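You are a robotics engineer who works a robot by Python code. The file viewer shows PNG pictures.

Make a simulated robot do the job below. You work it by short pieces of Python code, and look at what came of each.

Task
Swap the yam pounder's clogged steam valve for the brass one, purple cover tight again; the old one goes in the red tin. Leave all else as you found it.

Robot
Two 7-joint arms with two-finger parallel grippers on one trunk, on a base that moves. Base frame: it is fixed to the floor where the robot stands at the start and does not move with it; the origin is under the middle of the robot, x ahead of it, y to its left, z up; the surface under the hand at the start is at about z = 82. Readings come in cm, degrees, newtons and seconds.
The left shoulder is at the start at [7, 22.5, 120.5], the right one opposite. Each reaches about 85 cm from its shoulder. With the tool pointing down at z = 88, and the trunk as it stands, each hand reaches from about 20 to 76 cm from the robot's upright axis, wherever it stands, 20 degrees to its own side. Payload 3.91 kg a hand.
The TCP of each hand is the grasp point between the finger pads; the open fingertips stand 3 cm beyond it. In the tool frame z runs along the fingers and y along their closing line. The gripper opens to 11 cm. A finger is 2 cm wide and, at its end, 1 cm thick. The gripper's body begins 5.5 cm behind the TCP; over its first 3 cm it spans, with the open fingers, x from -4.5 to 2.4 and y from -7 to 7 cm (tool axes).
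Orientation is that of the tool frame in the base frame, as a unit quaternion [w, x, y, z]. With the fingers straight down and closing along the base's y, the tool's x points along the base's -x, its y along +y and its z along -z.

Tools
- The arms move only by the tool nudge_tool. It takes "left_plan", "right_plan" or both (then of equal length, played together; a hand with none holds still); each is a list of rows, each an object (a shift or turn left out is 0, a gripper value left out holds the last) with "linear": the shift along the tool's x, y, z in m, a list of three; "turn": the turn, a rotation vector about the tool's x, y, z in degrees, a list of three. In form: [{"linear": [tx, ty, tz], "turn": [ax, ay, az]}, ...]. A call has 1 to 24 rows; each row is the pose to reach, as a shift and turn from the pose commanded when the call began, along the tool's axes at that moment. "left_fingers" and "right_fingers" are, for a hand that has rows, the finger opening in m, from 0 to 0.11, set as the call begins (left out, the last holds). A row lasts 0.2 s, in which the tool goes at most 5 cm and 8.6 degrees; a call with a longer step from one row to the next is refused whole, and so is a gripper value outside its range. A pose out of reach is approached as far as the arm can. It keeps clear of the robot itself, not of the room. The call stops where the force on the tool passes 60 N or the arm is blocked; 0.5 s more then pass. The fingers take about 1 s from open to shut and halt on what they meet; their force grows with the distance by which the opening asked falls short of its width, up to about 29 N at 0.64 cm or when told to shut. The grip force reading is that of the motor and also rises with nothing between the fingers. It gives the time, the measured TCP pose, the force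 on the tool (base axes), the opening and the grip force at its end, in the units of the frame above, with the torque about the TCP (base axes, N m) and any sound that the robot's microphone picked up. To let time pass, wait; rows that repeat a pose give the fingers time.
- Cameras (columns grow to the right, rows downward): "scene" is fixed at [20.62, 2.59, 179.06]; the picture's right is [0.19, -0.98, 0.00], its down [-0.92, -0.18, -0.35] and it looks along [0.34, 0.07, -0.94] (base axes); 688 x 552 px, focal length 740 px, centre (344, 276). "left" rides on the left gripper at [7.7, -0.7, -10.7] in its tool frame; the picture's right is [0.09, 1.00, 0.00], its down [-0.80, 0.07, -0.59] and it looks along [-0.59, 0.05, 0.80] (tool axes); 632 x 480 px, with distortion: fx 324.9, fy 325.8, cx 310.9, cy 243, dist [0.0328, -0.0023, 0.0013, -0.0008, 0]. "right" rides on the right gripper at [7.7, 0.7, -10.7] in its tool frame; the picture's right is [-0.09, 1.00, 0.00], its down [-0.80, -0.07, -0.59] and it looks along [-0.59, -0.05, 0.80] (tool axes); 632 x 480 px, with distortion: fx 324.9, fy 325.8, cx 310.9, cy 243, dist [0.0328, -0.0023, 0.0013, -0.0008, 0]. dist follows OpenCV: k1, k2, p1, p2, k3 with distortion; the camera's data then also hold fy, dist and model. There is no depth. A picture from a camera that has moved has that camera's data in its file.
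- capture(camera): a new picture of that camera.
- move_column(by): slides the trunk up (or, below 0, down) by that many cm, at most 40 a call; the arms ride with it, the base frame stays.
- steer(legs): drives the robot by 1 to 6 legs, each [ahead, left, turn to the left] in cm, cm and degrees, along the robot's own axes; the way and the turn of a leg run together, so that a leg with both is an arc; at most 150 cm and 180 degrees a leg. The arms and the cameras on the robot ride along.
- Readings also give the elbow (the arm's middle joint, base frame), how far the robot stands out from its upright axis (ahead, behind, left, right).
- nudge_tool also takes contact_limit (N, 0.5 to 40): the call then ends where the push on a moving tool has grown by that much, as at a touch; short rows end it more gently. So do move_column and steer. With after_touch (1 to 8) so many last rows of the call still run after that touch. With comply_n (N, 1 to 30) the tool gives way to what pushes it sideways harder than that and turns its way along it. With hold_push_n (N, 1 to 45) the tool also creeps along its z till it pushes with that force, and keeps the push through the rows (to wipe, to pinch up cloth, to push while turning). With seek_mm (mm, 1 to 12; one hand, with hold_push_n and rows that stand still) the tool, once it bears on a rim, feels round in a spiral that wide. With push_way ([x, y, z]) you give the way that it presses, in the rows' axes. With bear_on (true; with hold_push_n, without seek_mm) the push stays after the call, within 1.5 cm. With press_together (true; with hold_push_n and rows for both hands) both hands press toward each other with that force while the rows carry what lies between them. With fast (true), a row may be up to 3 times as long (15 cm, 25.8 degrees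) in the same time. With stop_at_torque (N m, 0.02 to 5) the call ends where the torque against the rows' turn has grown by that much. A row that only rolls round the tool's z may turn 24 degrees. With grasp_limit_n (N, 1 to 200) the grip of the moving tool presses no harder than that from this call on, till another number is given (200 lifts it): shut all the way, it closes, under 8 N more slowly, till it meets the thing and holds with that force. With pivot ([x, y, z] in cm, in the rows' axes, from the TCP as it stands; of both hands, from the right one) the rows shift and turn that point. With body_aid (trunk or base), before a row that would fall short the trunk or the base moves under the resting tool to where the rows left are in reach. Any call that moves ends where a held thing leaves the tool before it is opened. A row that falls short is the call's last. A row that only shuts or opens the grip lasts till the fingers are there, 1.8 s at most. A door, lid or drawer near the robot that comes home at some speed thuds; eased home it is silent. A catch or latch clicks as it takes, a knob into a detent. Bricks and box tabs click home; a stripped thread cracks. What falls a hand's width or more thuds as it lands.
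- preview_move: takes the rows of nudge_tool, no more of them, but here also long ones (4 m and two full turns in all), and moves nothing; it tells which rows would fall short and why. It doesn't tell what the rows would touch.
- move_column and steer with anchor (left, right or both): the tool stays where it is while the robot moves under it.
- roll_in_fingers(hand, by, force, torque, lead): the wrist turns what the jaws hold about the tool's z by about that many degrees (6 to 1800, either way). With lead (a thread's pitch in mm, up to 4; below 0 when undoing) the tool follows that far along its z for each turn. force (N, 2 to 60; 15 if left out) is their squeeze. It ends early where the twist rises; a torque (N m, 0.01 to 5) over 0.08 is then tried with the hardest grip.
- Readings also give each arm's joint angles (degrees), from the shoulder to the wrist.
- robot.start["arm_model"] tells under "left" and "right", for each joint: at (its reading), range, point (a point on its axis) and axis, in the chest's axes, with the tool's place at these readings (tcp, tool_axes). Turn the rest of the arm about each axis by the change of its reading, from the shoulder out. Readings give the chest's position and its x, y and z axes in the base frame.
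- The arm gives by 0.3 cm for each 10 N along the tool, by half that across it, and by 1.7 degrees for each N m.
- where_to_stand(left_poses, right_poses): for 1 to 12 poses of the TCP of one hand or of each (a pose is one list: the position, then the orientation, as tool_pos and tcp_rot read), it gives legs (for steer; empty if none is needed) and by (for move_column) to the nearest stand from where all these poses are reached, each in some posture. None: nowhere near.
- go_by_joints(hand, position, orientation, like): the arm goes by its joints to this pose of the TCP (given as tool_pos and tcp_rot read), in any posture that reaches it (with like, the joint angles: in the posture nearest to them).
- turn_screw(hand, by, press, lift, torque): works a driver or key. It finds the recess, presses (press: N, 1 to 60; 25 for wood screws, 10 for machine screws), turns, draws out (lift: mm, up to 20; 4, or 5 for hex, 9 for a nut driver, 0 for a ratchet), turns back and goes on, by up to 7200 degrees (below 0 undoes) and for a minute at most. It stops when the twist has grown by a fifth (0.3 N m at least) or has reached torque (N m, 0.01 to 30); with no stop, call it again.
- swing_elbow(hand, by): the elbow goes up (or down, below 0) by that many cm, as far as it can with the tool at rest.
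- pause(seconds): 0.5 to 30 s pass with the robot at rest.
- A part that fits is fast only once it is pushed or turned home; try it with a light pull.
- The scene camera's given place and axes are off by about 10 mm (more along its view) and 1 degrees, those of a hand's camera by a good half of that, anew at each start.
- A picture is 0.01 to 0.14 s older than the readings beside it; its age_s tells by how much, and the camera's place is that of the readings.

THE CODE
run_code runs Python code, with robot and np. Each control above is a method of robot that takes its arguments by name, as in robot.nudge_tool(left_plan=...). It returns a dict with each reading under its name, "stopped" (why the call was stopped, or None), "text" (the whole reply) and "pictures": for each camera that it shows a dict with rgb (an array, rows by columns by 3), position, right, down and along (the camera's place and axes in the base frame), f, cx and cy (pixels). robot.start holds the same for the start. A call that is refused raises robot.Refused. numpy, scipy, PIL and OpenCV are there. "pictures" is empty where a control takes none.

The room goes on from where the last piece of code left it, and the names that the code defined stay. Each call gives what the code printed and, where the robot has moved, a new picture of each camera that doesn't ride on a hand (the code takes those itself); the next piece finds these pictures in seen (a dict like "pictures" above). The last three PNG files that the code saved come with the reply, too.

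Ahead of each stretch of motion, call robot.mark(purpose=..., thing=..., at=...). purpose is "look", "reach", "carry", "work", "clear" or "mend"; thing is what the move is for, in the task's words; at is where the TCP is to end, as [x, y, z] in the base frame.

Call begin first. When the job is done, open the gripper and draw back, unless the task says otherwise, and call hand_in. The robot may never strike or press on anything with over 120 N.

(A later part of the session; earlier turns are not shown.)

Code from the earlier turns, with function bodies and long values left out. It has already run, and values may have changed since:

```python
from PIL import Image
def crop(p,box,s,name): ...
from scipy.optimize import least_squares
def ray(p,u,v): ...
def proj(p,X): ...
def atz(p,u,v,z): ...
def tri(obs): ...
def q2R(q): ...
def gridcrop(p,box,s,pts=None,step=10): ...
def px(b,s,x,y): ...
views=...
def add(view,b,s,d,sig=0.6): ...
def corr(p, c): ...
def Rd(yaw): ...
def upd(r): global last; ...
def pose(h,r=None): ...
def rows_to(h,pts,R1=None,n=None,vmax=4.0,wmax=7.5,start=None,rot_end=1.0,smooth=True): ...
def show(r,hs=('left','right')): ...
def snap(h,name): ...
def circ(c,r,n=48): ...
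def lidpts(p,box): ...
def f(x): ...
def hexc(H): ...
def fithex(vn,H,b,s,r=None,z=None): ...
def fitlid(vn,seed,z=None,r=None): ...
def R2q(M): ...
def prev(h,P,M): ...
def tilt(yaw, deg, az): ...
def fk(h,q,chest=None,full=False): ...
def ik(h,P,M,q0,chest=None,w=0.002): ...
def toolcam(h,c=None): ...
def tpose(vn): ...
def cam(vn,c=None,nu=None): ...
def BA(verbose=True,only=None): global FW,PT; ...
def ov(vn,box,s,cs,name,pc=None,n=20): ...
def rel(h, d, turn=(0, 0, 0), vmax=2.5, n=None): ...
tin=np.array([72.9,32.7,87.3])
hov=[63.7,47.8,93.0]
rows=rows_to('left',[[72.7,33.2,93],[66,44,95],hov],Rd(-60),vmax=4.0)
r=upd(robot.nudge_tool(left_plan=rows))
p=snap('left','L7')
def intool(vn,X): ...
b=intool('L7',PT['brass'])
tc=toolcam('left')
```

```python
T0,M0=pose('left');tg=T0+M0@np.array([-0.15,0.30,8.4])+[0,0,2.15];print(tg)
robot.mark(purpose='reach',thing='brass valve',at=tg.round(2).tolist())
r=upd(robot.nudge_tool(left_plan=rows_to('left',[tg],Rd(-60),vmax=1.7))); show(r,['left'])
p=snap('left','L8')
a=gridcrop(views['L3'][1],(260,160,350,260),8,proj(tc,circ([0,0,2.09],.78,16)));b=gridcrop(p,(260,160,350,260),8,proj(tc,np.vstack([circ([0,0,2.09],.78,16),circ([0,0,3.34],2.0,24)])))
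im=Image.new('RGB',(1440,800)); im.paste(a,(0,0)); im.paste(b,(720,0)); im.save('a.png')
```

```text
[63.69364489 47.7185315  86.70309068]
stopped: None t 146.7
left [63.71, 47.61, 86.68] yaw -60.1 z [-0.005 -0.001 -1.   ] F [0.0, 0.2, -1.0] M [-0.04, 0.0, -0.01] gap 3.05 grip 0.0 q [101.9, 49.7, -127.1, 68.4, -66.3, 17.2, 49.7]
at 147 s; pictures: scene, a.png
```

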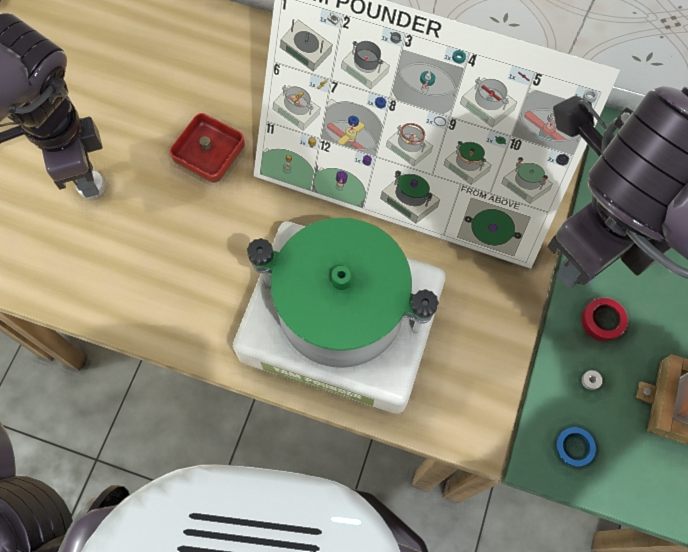

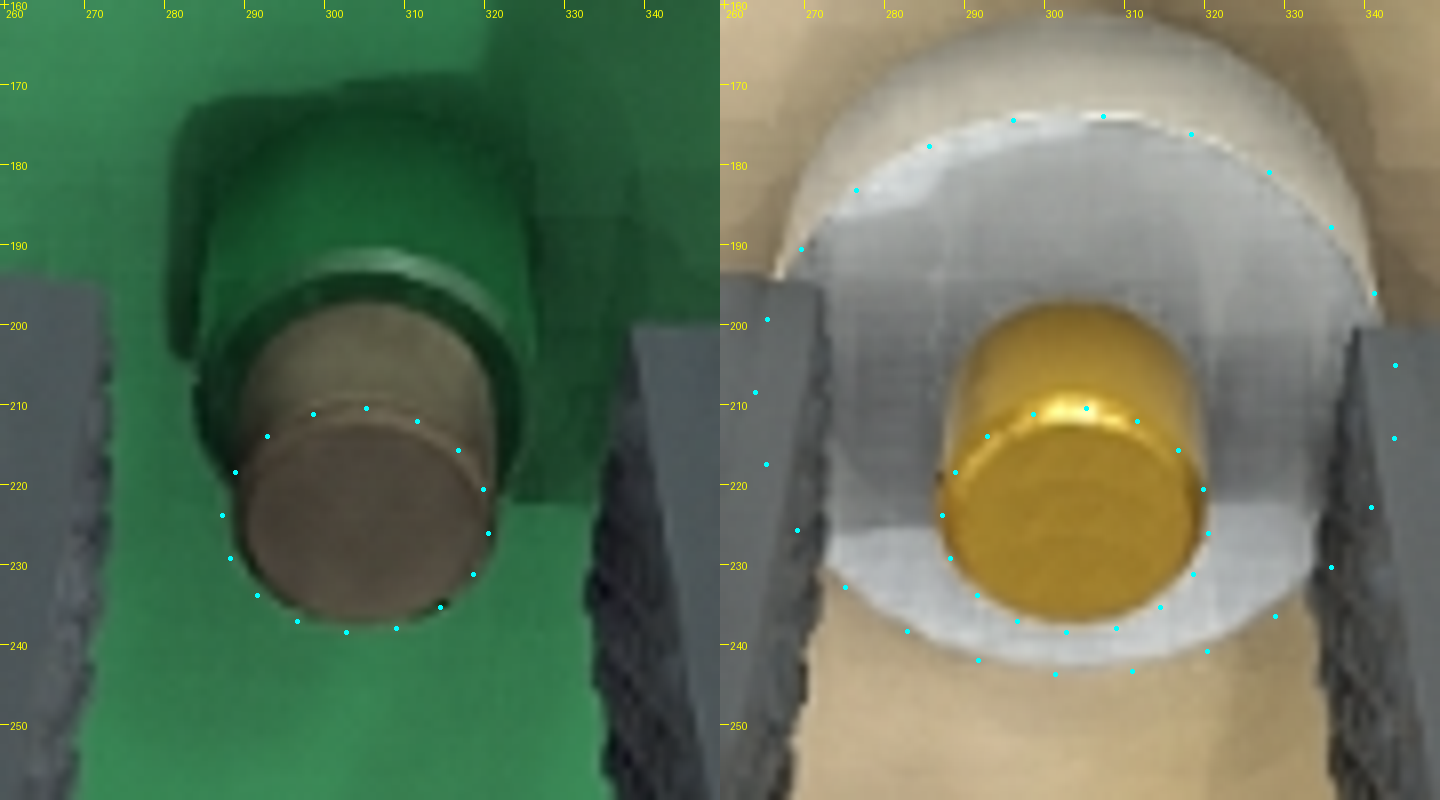

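```python
robot.mark(purpose='carry',thing='brass valve',at=[63.7,47.6,90.2])
r=upd(robot.nudge_tool(left_plan=[{'linear':[0,0,0]}],left_fingers=0.0)); show(r,['left'])
if 1.2<r['left_finger_gap']<1.8:
    r=upd(robot.nudge_tool(left_plan=rel('left',[0,0,-3.5],n=5))); show(r,['left'])
p=snap('left','L9')
a=gridcrop(views['L5'][1],(260,130,350,260),8);b=gridcrop(p,(260,130,350,260),8)
im=Image.new('RGB',(1440,1040)); im.paste(a,(0,0)); im.paste(b,(720,0)); im.save('a.png')
```

```text
stopped: None t 147.7
left [63.77, 47.66, 86.67] yaw -60.1 z [-0.005 -0.001 -1.   ] F [0.0, 0.1, 0.0] M [-0.02, 0.0, -0.01] gap 1.46 grip 28.7 q [101.9, 49.8, -127.1, 68.5, -66.4, 17.2, 49.6]
stopped: None t 149.0
left [63.79, 47.84, 90.19] yaw -60.2 z [-0.005 -0.001 -1.   ] F [0.8, 0.6, 0.4] M [0.04, -0.01, 0.0] gap 1.46 grip 29.1 q [106.1, 50.7, -126.3, 69.6, -71.0, 17.7, 48.5]
at 149 s; pictures: scene, a.png
```

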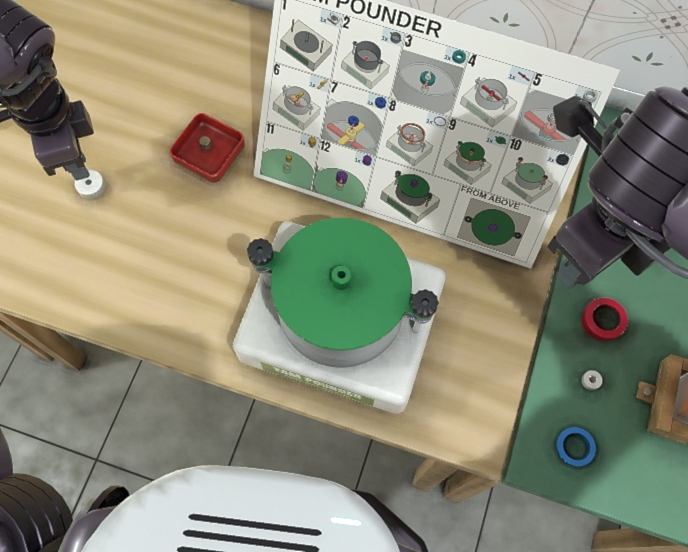

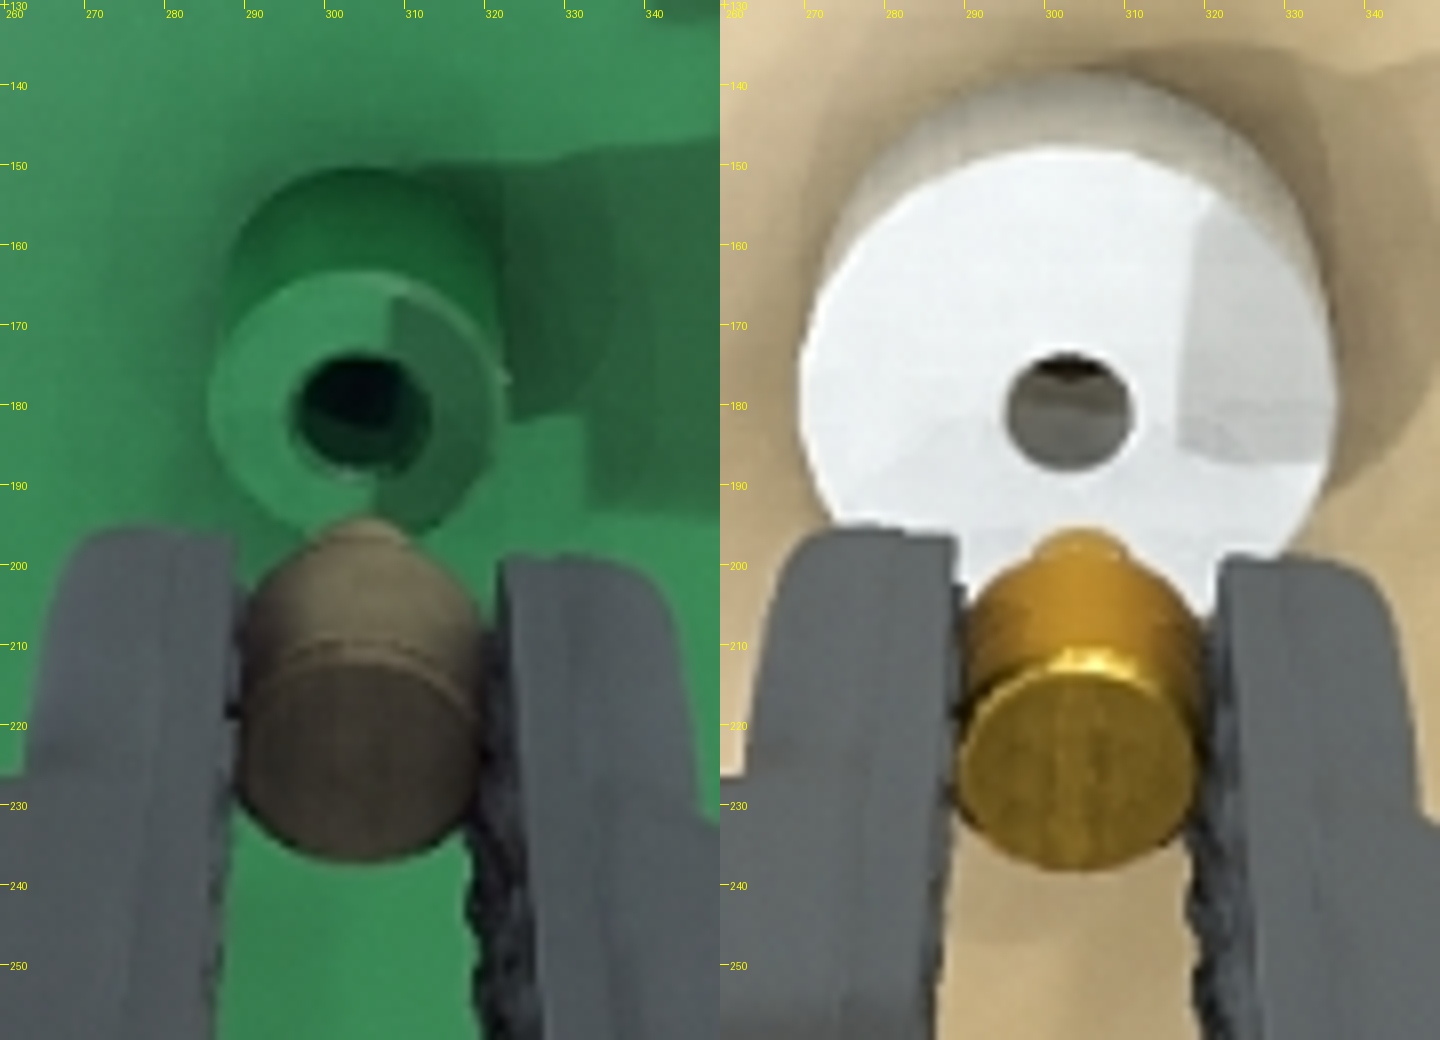

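```python
hov=[50.3,7.8,107.6]
rows=rows_to('left',[[63,46,100],[56,30,111],[51,11,111],hov],Rd(-60),vmax=4.2)
T0,M0=pose('left');print(len(rows),[np.round(T0+M0@np.array(x['linear'])*100,1).tolist() for x in rows])
t=robot.preview_move(left_plan=rows)['text'];print(t)
if 'every row' in t:
    robot.mark(purpose='carry',thing='brass valve',at=hov)
    r=upd(robot.nudge_tool(left_plan=rows)); show(r,['left'])
    p=snap('left','L10')
    a=gridcrop(views['L5'][1],(270,140,340,245),10);b=gridcrop(p,(270,140,340,245),10)
    im=Image.new('RGB',(1400,1050)); im.paste(a,(0,0)); im.paste(b,(700,0)); im.save('a.png')
```

```text
17 [[63.8, 47.8, 90.6], [63.6, 47.5, 92.0], [63.4, 47.0, 94.6], [62.9, 45.7, 98.1], [61.8, 43.3, 101.2], [60.5, 40.4, 103.8], [59.2, 37.3, 106.0], [57.8, 33.9, 107.9], [56.5, 30.4, 109.4], [55.3, 26.6, 110.4], [54.1, 22.8, 110.9], [53.1, 18.8, 111.0], [52.0, 14.9, 110.8], [51.1, 11.3, 110.2], [50.6, 9.1, 108.9], [50.4, 8.1, 107.9], [50.3, 7.8, 107.6]]
every row is in reach
stopped: None t 153.6
left [50.47, 7.67, 107.54] yaw -59.6 z [-0.001 -0.006 -1.   ] F [0.7, -0.8, -0.2] M [0.01, 0.04, -0.04] gap 1.46 grip 29.1 q [133.1, 16.8, -112.5, 108.1, -68.0, 36.1, 120.7]
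at 154 s; pictures: scene, a.png
```

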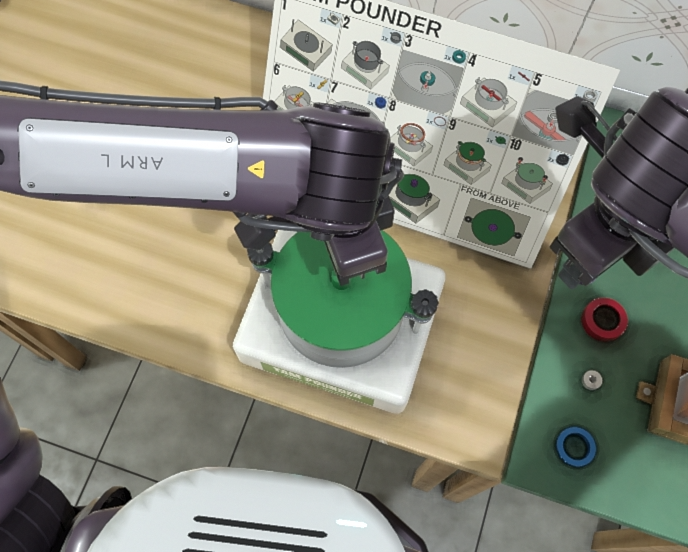

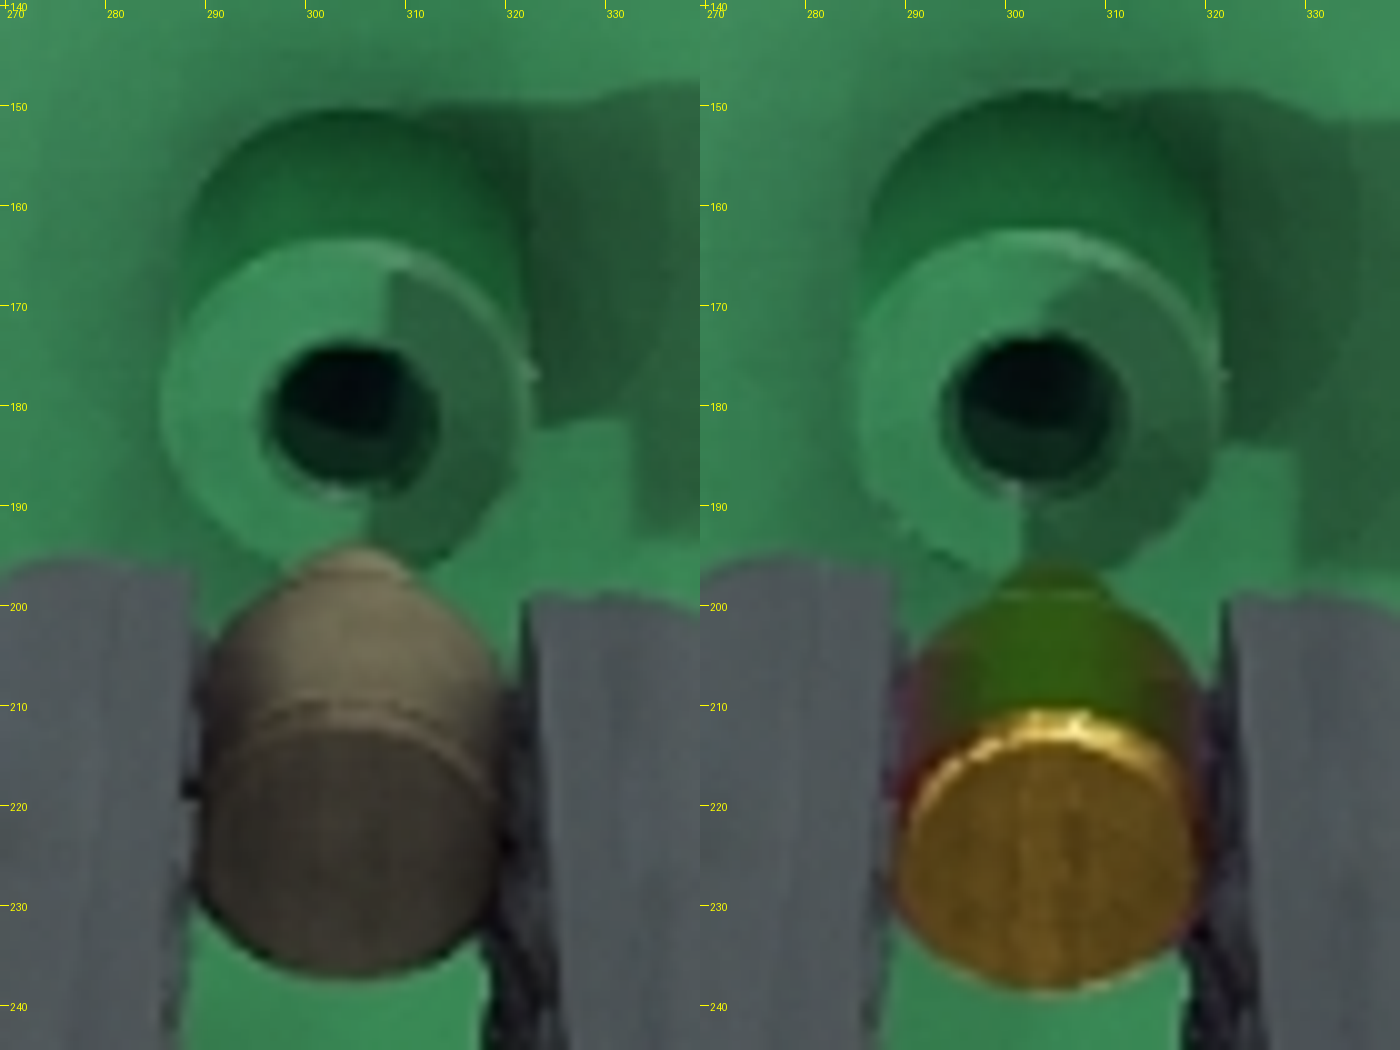

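```python
def lidtool(vn,seed,r=8.11):
    h=views[vn][0];tc=toolcam(h);e=lidpts(views[vn][1],seed)
    e=e[(e[:,0]>2)&(e[:,1]>2)&(e[:,0]<629)]
    rs=[ray(tc,u,v) for u,v in e];o=rs[0][0];D=np.array([x[1] for x in rs])
    def f(x):
        X=o+D*((x[2]-o[2])/D[:,2])[:,None];return np.linalg.norm(X[:,:2]-x[:2],axis=1)-r
    z0=views[vn][2][2]-98.85
    s=least_squares(f,[0,0,z0],loss='cauchy',f_scale=.2);s=least_squares(f,s.x,loss='cauchy',f_scale=.04);return s.x.round(3),int((np.abs(s.fun)<.06).sum())
for vn in['L2','L3','L4','L5','L10']: print(vn,lidtool(vn,(380,90)))
z5=lidtool('L5',(380,90))[0][2]-lidtool('L4',(380,90))[0][2]+3.33;z10=lidtool('L10',(380,90))[0][2]-lidtool('L4',(380,90))[0][2]+3.33
print(z5,atz(tc,304.5,181.2,z5),z10,atz(tc,303.0,180.8,z10))
print('old top',atz(tc,304.4,223.8,2.1),'brass top',atz(tc,304.1,225.2,2.1))
```

```text
L2 (array([-0.027, -0.148, 13.738]), 561)
L3 (array([-0.057,  0.074,  5.795]), 654)
L4 (array([-0.055,  0.098,  5.778]), 613)
L5 (array([-7.900e-02, -3.000e-03,  9.264e+00]), 537)
L10 (array([ 0.183, -0.102,  8.779]), 558)
6.816 [ 2.90393217e-03 -7.15009865e-03  6.81600000e+00] 6.331 [ 0.24777778 -0.10840698  6.331     ]
old top [0.06309037 0.01348742 2.1       ] brass top [-0.01546864  0.00534792  2.1       ]
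at 154 s; pictures: none, as the robot has not moved
```

```python
dx,dy=0.26,-0.10
rows=[{'linear':[dx*a/100,dy*a/100,z/100]} for a,z in[(.6,.4),(1,.9),(1,1.3),(1,1.7),(1,2.0),(1,2.3),(1,2.6),(1,2.8),(1,2.95),(1,3.05),(1,3.15),(1,3.25),(1,3.35)]]
robot.mark(purpose='carry',thing='brass valve',at=[50.3,7.8,104.5])
r=upd(robot.nudge_tool(left_plan=rows,contact_limit=4)); show(r,['left']); print([l for l in r['text'].split('\n') if 'sound' in l])
p=snap('left','L11'); print(lidtool('L11',(380,90)))
a=gridcrop(views['L4'][1],(270,150,340,245),10);b=gridcrop(p,(270,150,340,245),10)
im=Image.new('RGB',(1400,950)); im.paste(a,(0,0)); im.paste(b,(700,0)); im.save('a.png')
```

```text
stopped: stopped in row 13 (left hand): the force on the tool changed by as much as was asked; the commanded pose now lies on the row's line, as far along as the tool got t 156.7
left [50.16, 7.82, 104.69] yaw -59.6 z [-0.001 -0.006 -1.   ] F [-0.4, -0.1, -0.4] M [0.01, 0.01, -0.01] gap 1.46 grip 28.8 q [130.9, 16.7, -114.4, 110.1, -65.2, 32.5, 122.7]
[]
(array([-0.081,  0.085,  5.832]), 607)
at 157 s; pictures: scene, a.png
```

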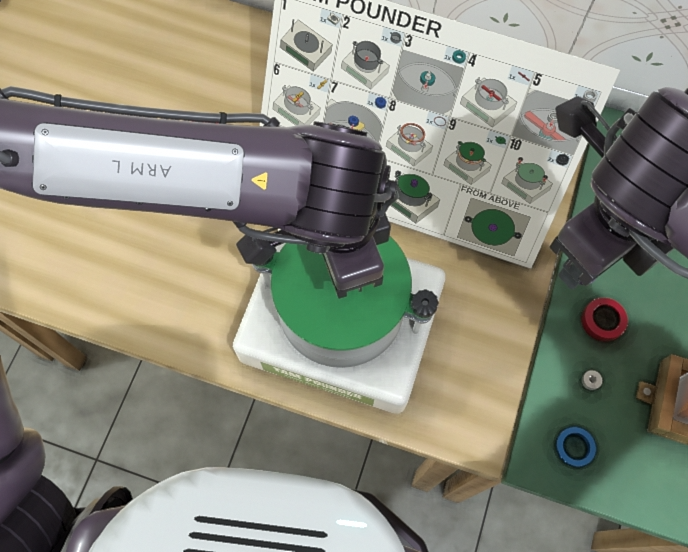

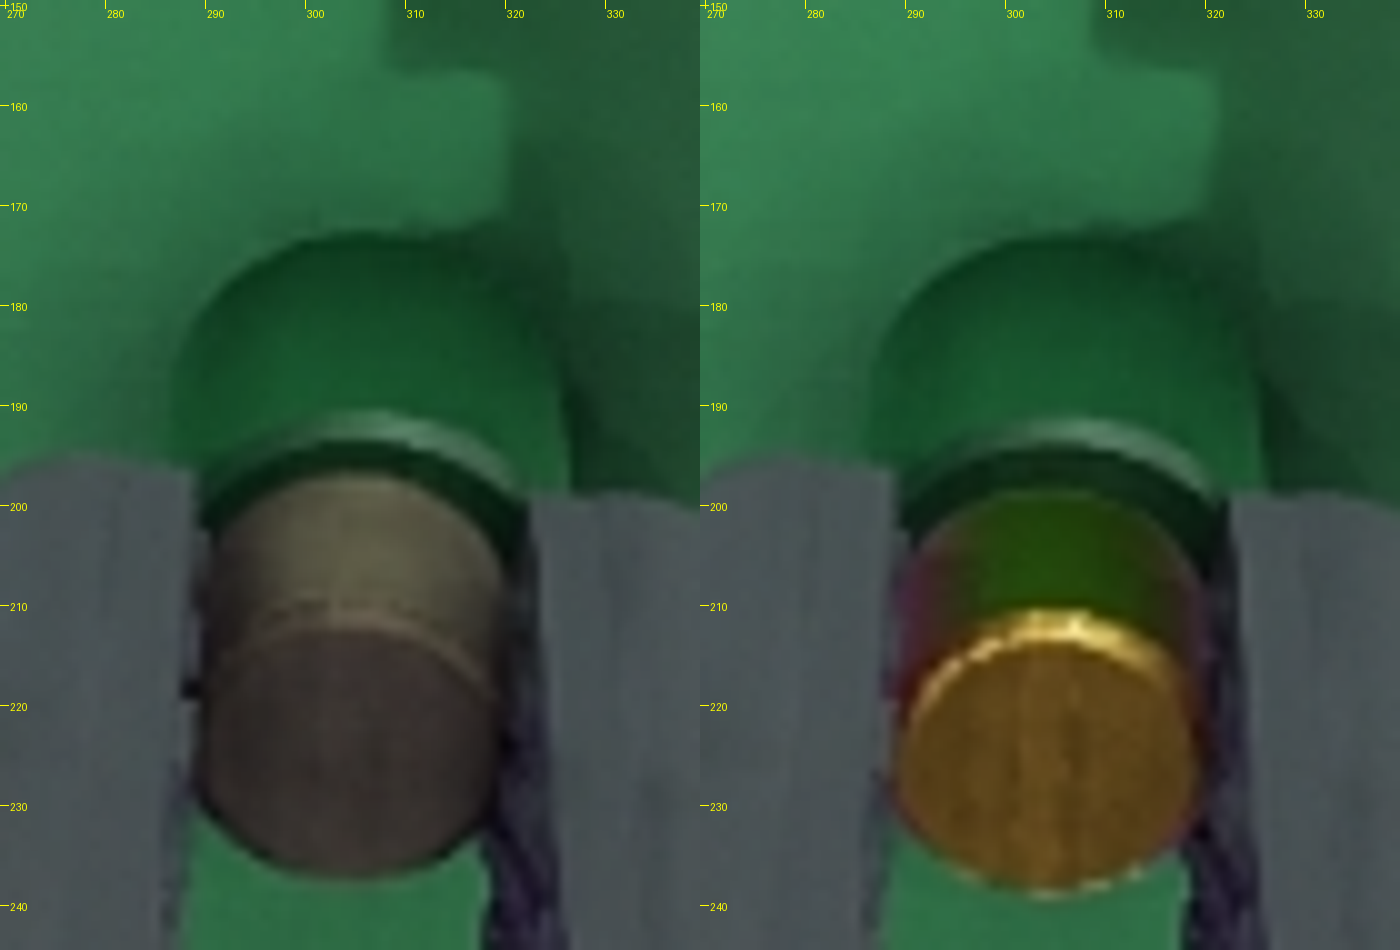

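```python
robot.mark(purpose='work',thing='brass valve',at=[50.25,7.8,104.5])
r=upd(robot.nudge_tool(left_plan=[{'linear':[0,0,0]}]*5,hold_push_n=12)); show(r,['left']); print([l for l in r['text'].split('\n') if not l.startswith(('left_','right_'))])
p=snap('left','L12'); print(lidtool('L12',(380,90)))
a=gridcrop(views['L4'][1],(270,150,340,245),10);b=gridcrop(p,(270,150,340,245),10)
im=Image.new('RGB',(1400,950)); im.paste(a,(0,0)); im.paste(b,(700,0)); im.save('a.png')
```

```text
stopped: None t 157.8
left [50.07, 7.97, 104.65] yaw -59.6 z [ 0.001 -0.005 -1.   ] F [-1.0, 1.5, 10.1] M [0.1, 0.04, 0.01] gap 1.46 grip 28.9 q [130.7, 16.7, -114.5, 109.9, -65.3, 32.3, 122.5]
['time: 157.8', "left joints allow a turn about the tool's z of: [310.0, -50.0]", 'trunk travel left (down, up): [-69.9, 24.1]', 'robot x, y, heading: [9.17, 5.27, -0.0]', 'stands out: [51.3, 26.5, 36.0, 46.9]', 'chest position: [9.17, 4.95, 120.47]', 'chest axes: [[1.0, -0.0001, -0.0026], [0.0001, 1.0, 0.0006], [0.0026, -0.0006, 1.0]]']
(array([-0.122,  0.031,  5.79 ]), 609)
at 158 s; pictures: scene, a.png
```

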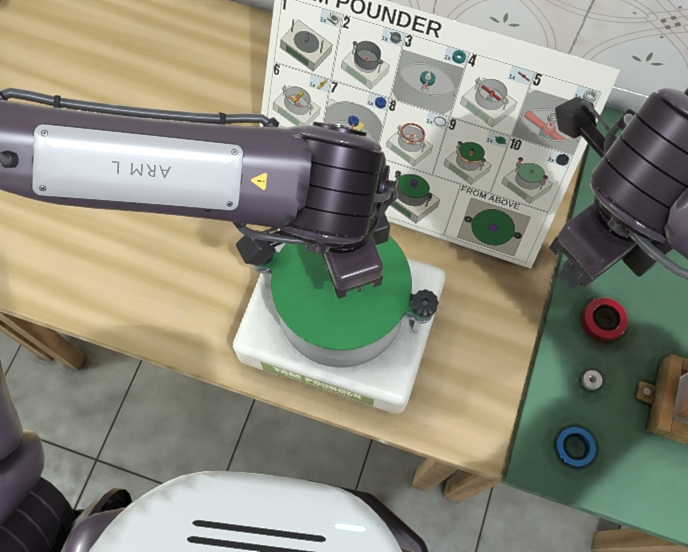

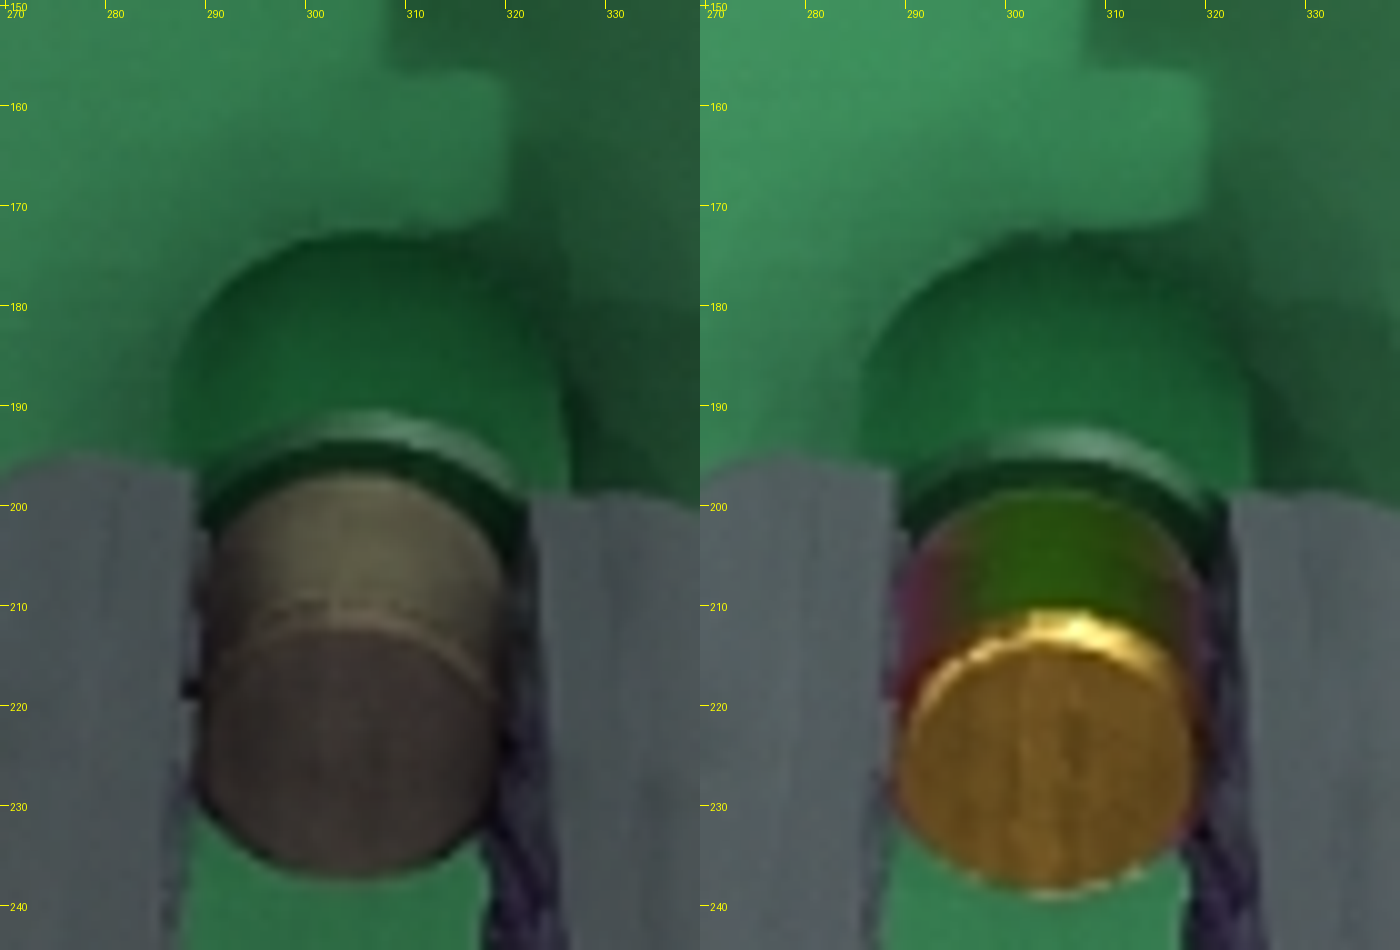

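```python
robot.mark(purpose='clear',thing='brass valve',at=[50.2,7.9,104.7])
r=upd(robot.nudge_tool(left_plan=[{'linear':[0,0,-0.003]}],left_fingers=0.032)); show(r,['left'])
TL,ML=pose('left');TR,MR=pose('right')
lr=rows_to('left',[[TL[0],TL[1],112],[51,16,114],[52,38,114]],ML,n=14)
rr=rows_to('right',[[51,0,113.5],[50.25,7.8,108.6]],Rd(228),n=11)
rr=[{'linear':[0,0,0]}]*4+rr; lr=lr+[lr[-1]]
for a,b in zip(lr,rr): print(np.round(TL+ML@np.array(a['linear'])*100,1),np.round(TR+MR@np.array(b['linear'])*100,1))
print(robot.preview_move(left_plan=lr,right_plan=rr)['text'])
p=snap('left','L13');gridcrop(p,(260,150,350,245),10).save('a.png')
```

```text
stopped: None t 158.8
left [50.21, 7.97, 104.34] yaw -59.6 z [ 0.001 -0.003 -1.   ] F [0.0, -0.5, 0.5] M [0.0, 0.02, -0.05] gap 3.22 grip 0.1 q [130.5, 16.9, -114.5, 110.2, -65.2, 32.1, 122.6]
[ 50.2   8.  104.8] [ 52. -16. 114.]
[ 50.2   8.  106.3] [ 52. -16. 114.]
[ 50.2   8.1 109.1] [ 52. -16. 114.]
[ 50.4   9.7 112. ] [ 52. -16. 114.]
[ 50.7  12.8 113.2] [ 52.  -15.5 114. ]
[ 50.9  16.2 113.6] [ 51.9 -13.7 113.9]
[ 51.1  19.6 113.8] [ 51.7 -10.9 113.8]
[ 51.3  23.  113.9] [ 51.5  -7.9 113.7]
[ 51.5  26.5 114. ] [ 51.3  -5.  113.5]
[ 51.6  29.9 114. ] [ 51.1  -2.1 113.2]
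[ 51.8  33.3 114. ] [ 50.9   0.8 112.4]
[ 51.9  36.  114. ] [ 50.7   3.5 111.2]
[ 52.   37.5 114. ] [ 50.4   5.9 109.8]
[ 52.  38. 114.] [ 50.3   7.4 108.9]
[ 52.  38. 114.] [ 50.2   7.8 108.6]
left hand would fall short: row 14, 15 (row 14: joint 3, 5 at its end (1 is at the shoulder); short by 0.3 cm and 0.0 degrees; another posture of the arm reaches the last pose; with body_aid the robot looks for a place from which the rows are in reach)
at 159 s; pictures: scene, a.png
```

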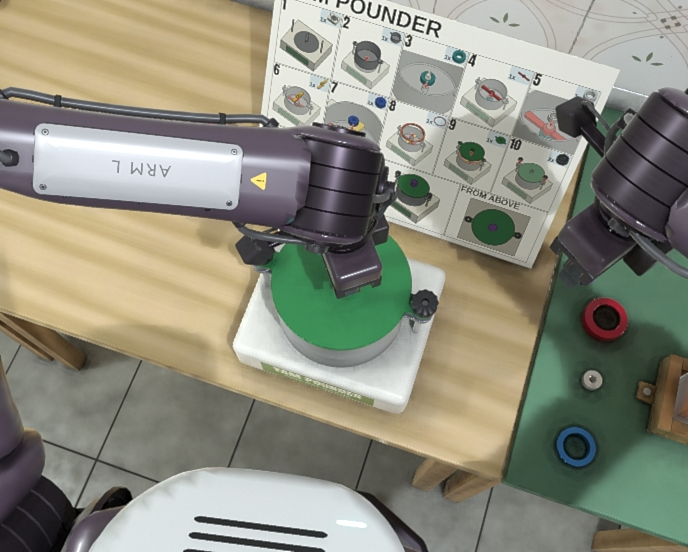

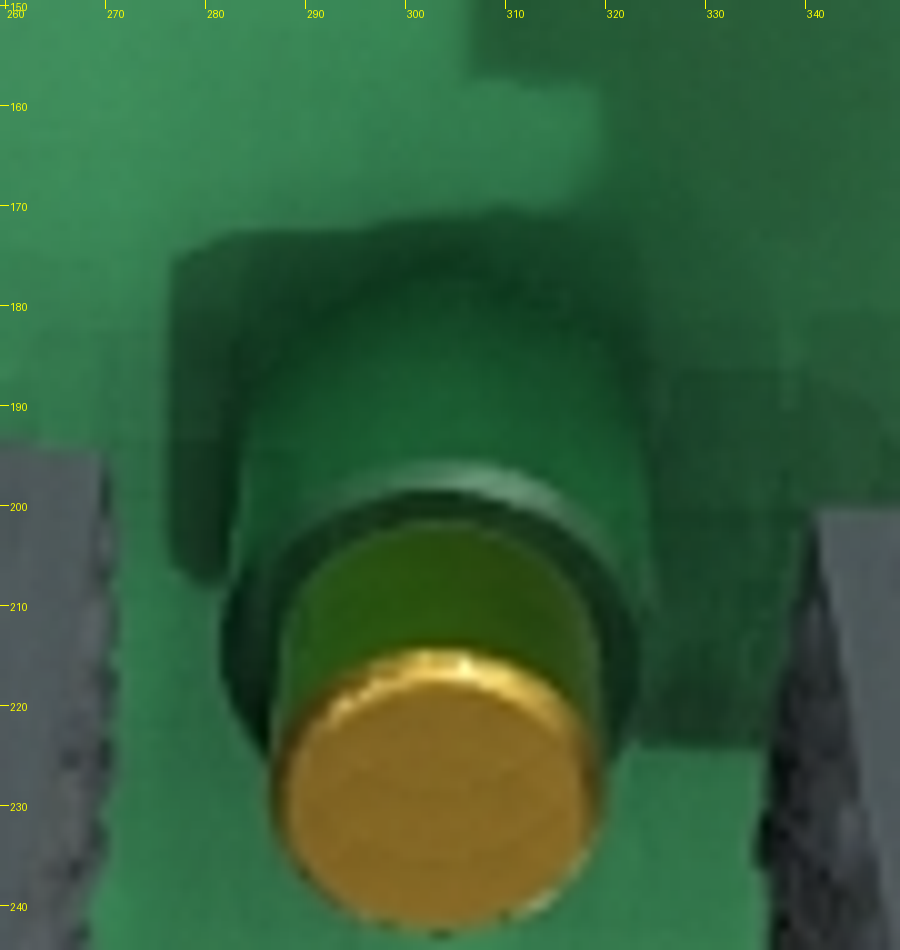

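```python
lr=rows_to('left',[[TL[0],TL[1],112],[51,16,113],[54,37,110]],ML,n=14); lr=lr+[lr[-1]]
t=robot.preview_move(left_plan=lr,right_plan=rr)['text'];print(t)
if 'every row' in t:
    robot.mark(purpose='carry',thing='purple cover',at=[50.25,7.8,108.6])
    r=upd(robot.nudge_tool(left_plan=lr,right_plan=rr)); show(r)
    p=snap('right','R6')
    for vn in('R2','R3','R4','R6'): print(vn,lidtool(vn,(400,80)))
    a=gridcrop(views['R4'][1],(240,110,350,265),6);b=gridcrop(p,(240,110,350,265),6)
    im=Image.new('RGB',(1320,930)); im.paste(a,(0,0)); im.paste(b,(660,0)); im.save('a.png')
    Image.fromarray(p['rgb']).save('b.png')
```

```text
every row is in reach
stopped: None t 162.8
left [54.12, 36.93, 110.18] yaw -59.6 z [ 0.    -0.007 -1.   ] F [-0.2, -0.8, 0.4] M [0.0, -0.02, 0.01] gap 3.22 grip 0.0 q [152.9, 48.2, -143.6, 106.3, -79.8, 35.3, 72.9]
right [50.22, 7.88, 108.7] yaw -131.8 z [ 0.001 -0.002 -1.   ] F [-1.1, -0.2, 0.0] M [0.0, 0.01, 0.02] gap 3.15 grip 28.3 q [136.0, 6.7, -112.7, 101.4, -64.0, 41.3, -43.2]
R2 (array([-0.119,  0.133,  4.701]), 436)
R3 (array([-0.085, -0.032,  5.07 ]), 543)
R4 (array([-0.087, -0.115,  5.965]), 440)
R6 (array([-0.154, -0.061,  9.769]), 397)
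at 163 s; pictures: scene, a.png, b.png
```

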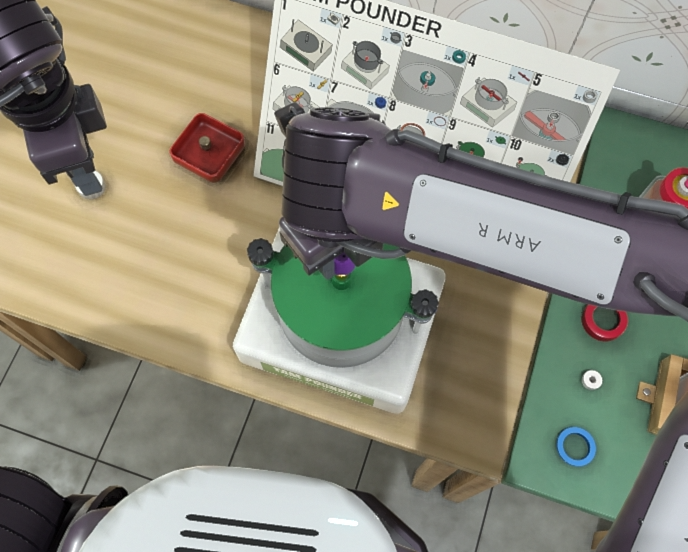

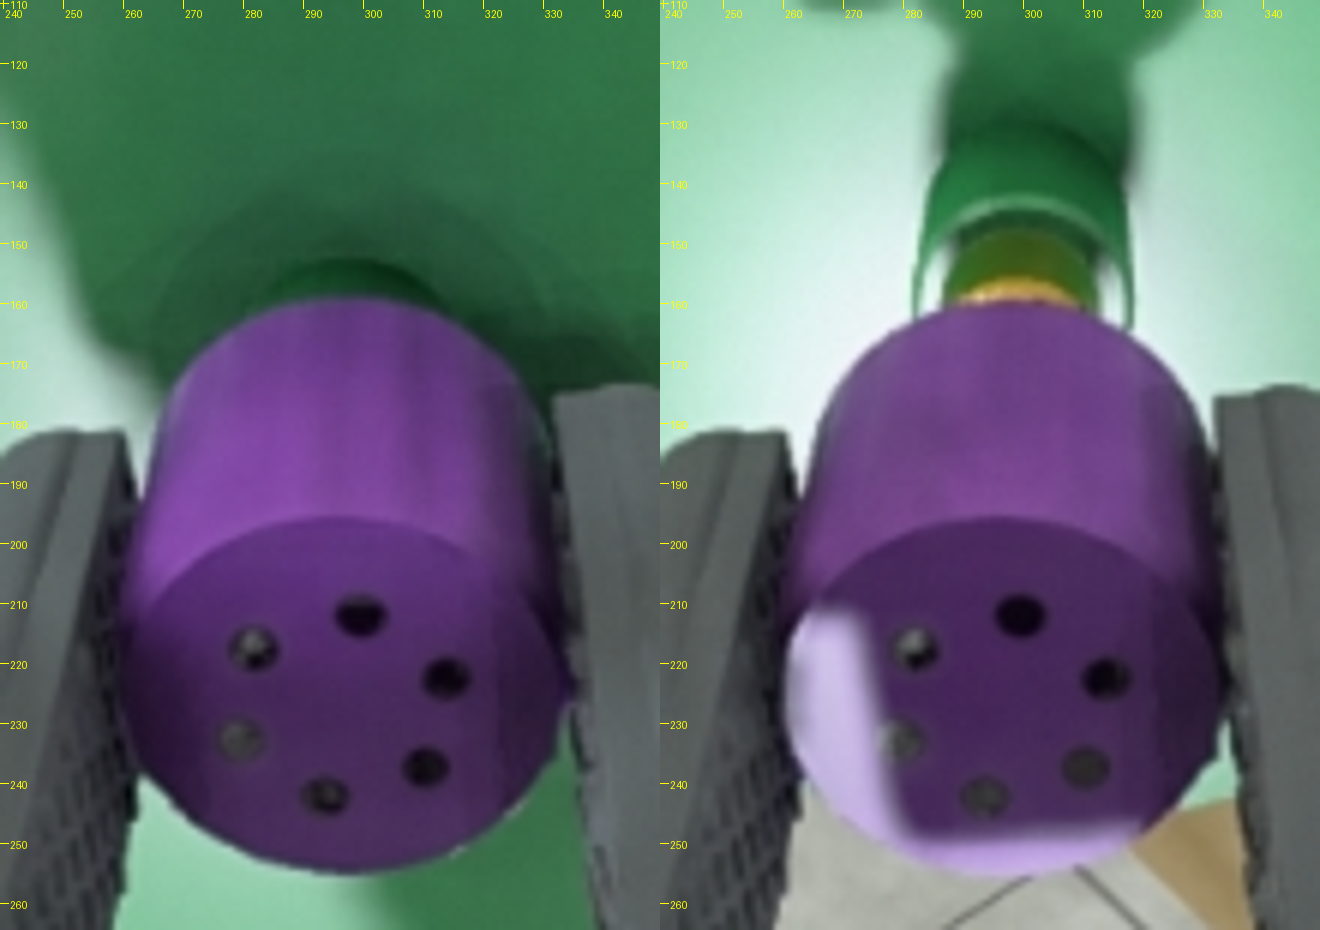

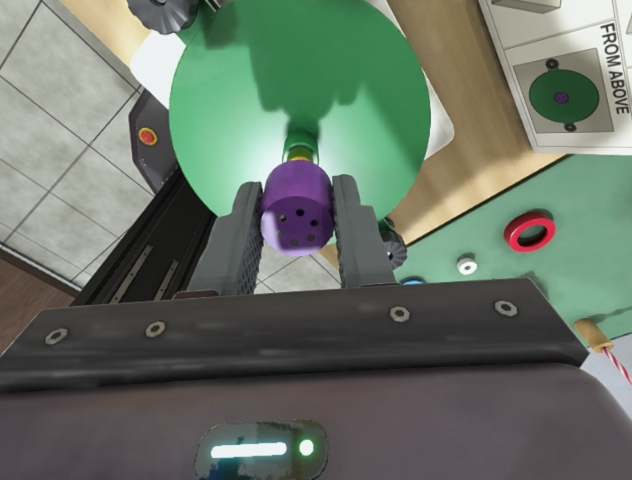

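```python
dx,dy=-0.04,-0.03
rows=[{'linear':[dx/100,dy/100,z/100]} for z in[.5,1.0,1.5,2.0,2.5,3.0,3.4,3.7,3.95,4.15,4.35,4.5,4.65,4.8,4.95]]
robot.mark(purpose='carry',thing='purple cover',at=[50.25,7.8,104.3])
r=upd(robot.nudge_tool(right_plan=rows,contact_limit=4)); show(r,['right']); print([l for l in r['text'].split('\n') if 'sound' in l or 'allow' in l])
p=snap('right','R7'); print(lidtool('R7',(400,80)))
a=gridcrop(views['R4'][1],(240,110,350,265),6);b=gridcrop(p,(240,110,350,265),6)
im=Image.new('RGB',(1320,930)); im.paste(a,(0,0)); im.paste(b,(660,0)); im.save('a.png')
```

```text
stopped: stopped in row 11 (right hand): the force on the tool changed by as much as was asked; the commanded pose now lies on the row's line, as far along as the tool got t 165.5
right [49.99, 7.97, 104.73] yaw -131.8 z [ 0.002 -0.004 -1.   ] F [0.5, -1.0, -0.5] M [-0.05, 0.0, 0.01] gap 3.15 grip 28.0 q [132.0, 6.1, -114.6, 103.4, -60.9, 36.0, -40.7]
["right joints allow a turn about the tool's z of: [220.0, -160.0]"]
(array([-0.084,  0.034,  5.791]), 463)
at 166 s; pictures: scene, a.png
```

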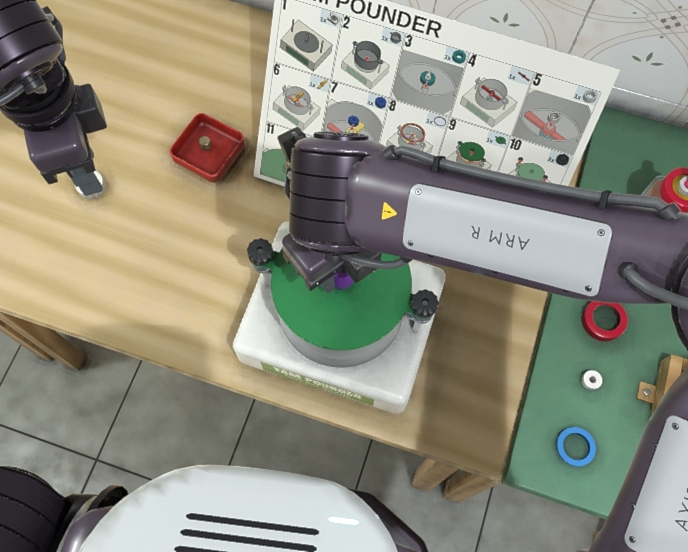

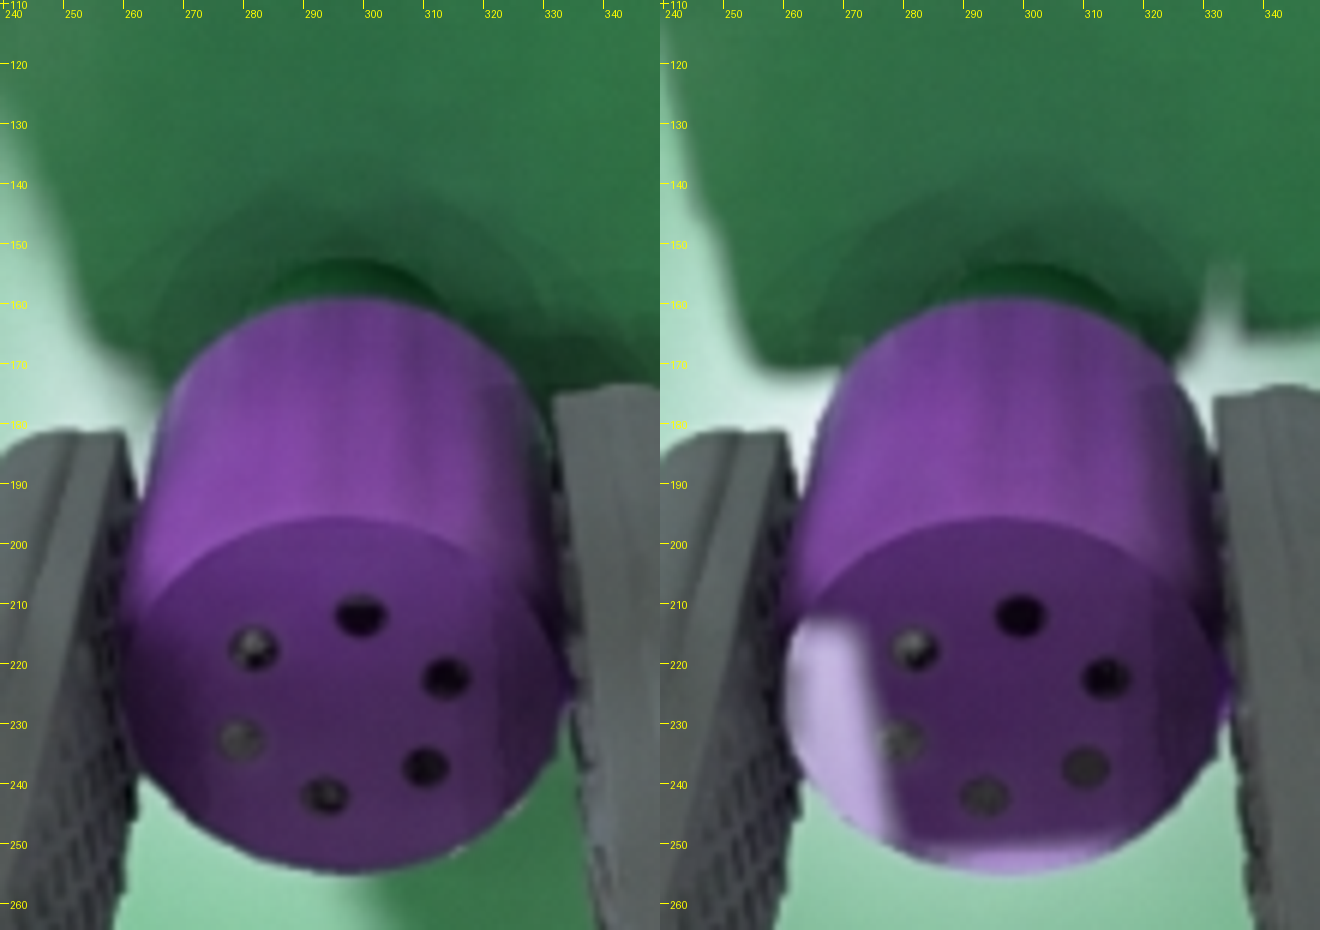

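```python
robot.mark(purpose='work',thing='purple cover',at=[50.2,7.85,104.5])
rows=[{'turn':[0,0,a]} for a in np.cumsum([4,7]+[8.4]*21+[5]).tolist()]
r=upd(robot.nudge_tool(right_plan=rows,pivot=[-0.08,0,0],hold_push_n=5,stop_at_torque=0.25)); show(r,['right']); print([l for l in r['text'].split('\n') if 'sound' in l or 'allow' in l])
p=snap('right','R8'); print(lidtool('R8',(400,80)))
a=gridcrop(views['R7'][1],(240,110,350,265),6);b=gridcrop(p,(240,110,350,265),6)
im=Image.new('RGB',(1320,930)); im.paste(a,(0,0)); im.paste(b,(660,0)); im.save('a.png')
```

```text
stopped: None t 170.7
right [50.22, 7.9, 104.19] yaw 35.3 z [ 0.003  0.003 -1.   ] F [5.4, 0.6, 3.3] M [0.09, -0.21, 0.02] gap 3.15 grip 28.0 q [112.8, 10.0, -95.3, 99.1, -84.9, 21.4, 143.8]
["right joints allow a turn about the tool's z of: [20.0, -350.0]"]
(array([-0.075, -0.029,  5.272]), 458)
at 171 s; pictures: scene, a.png
```

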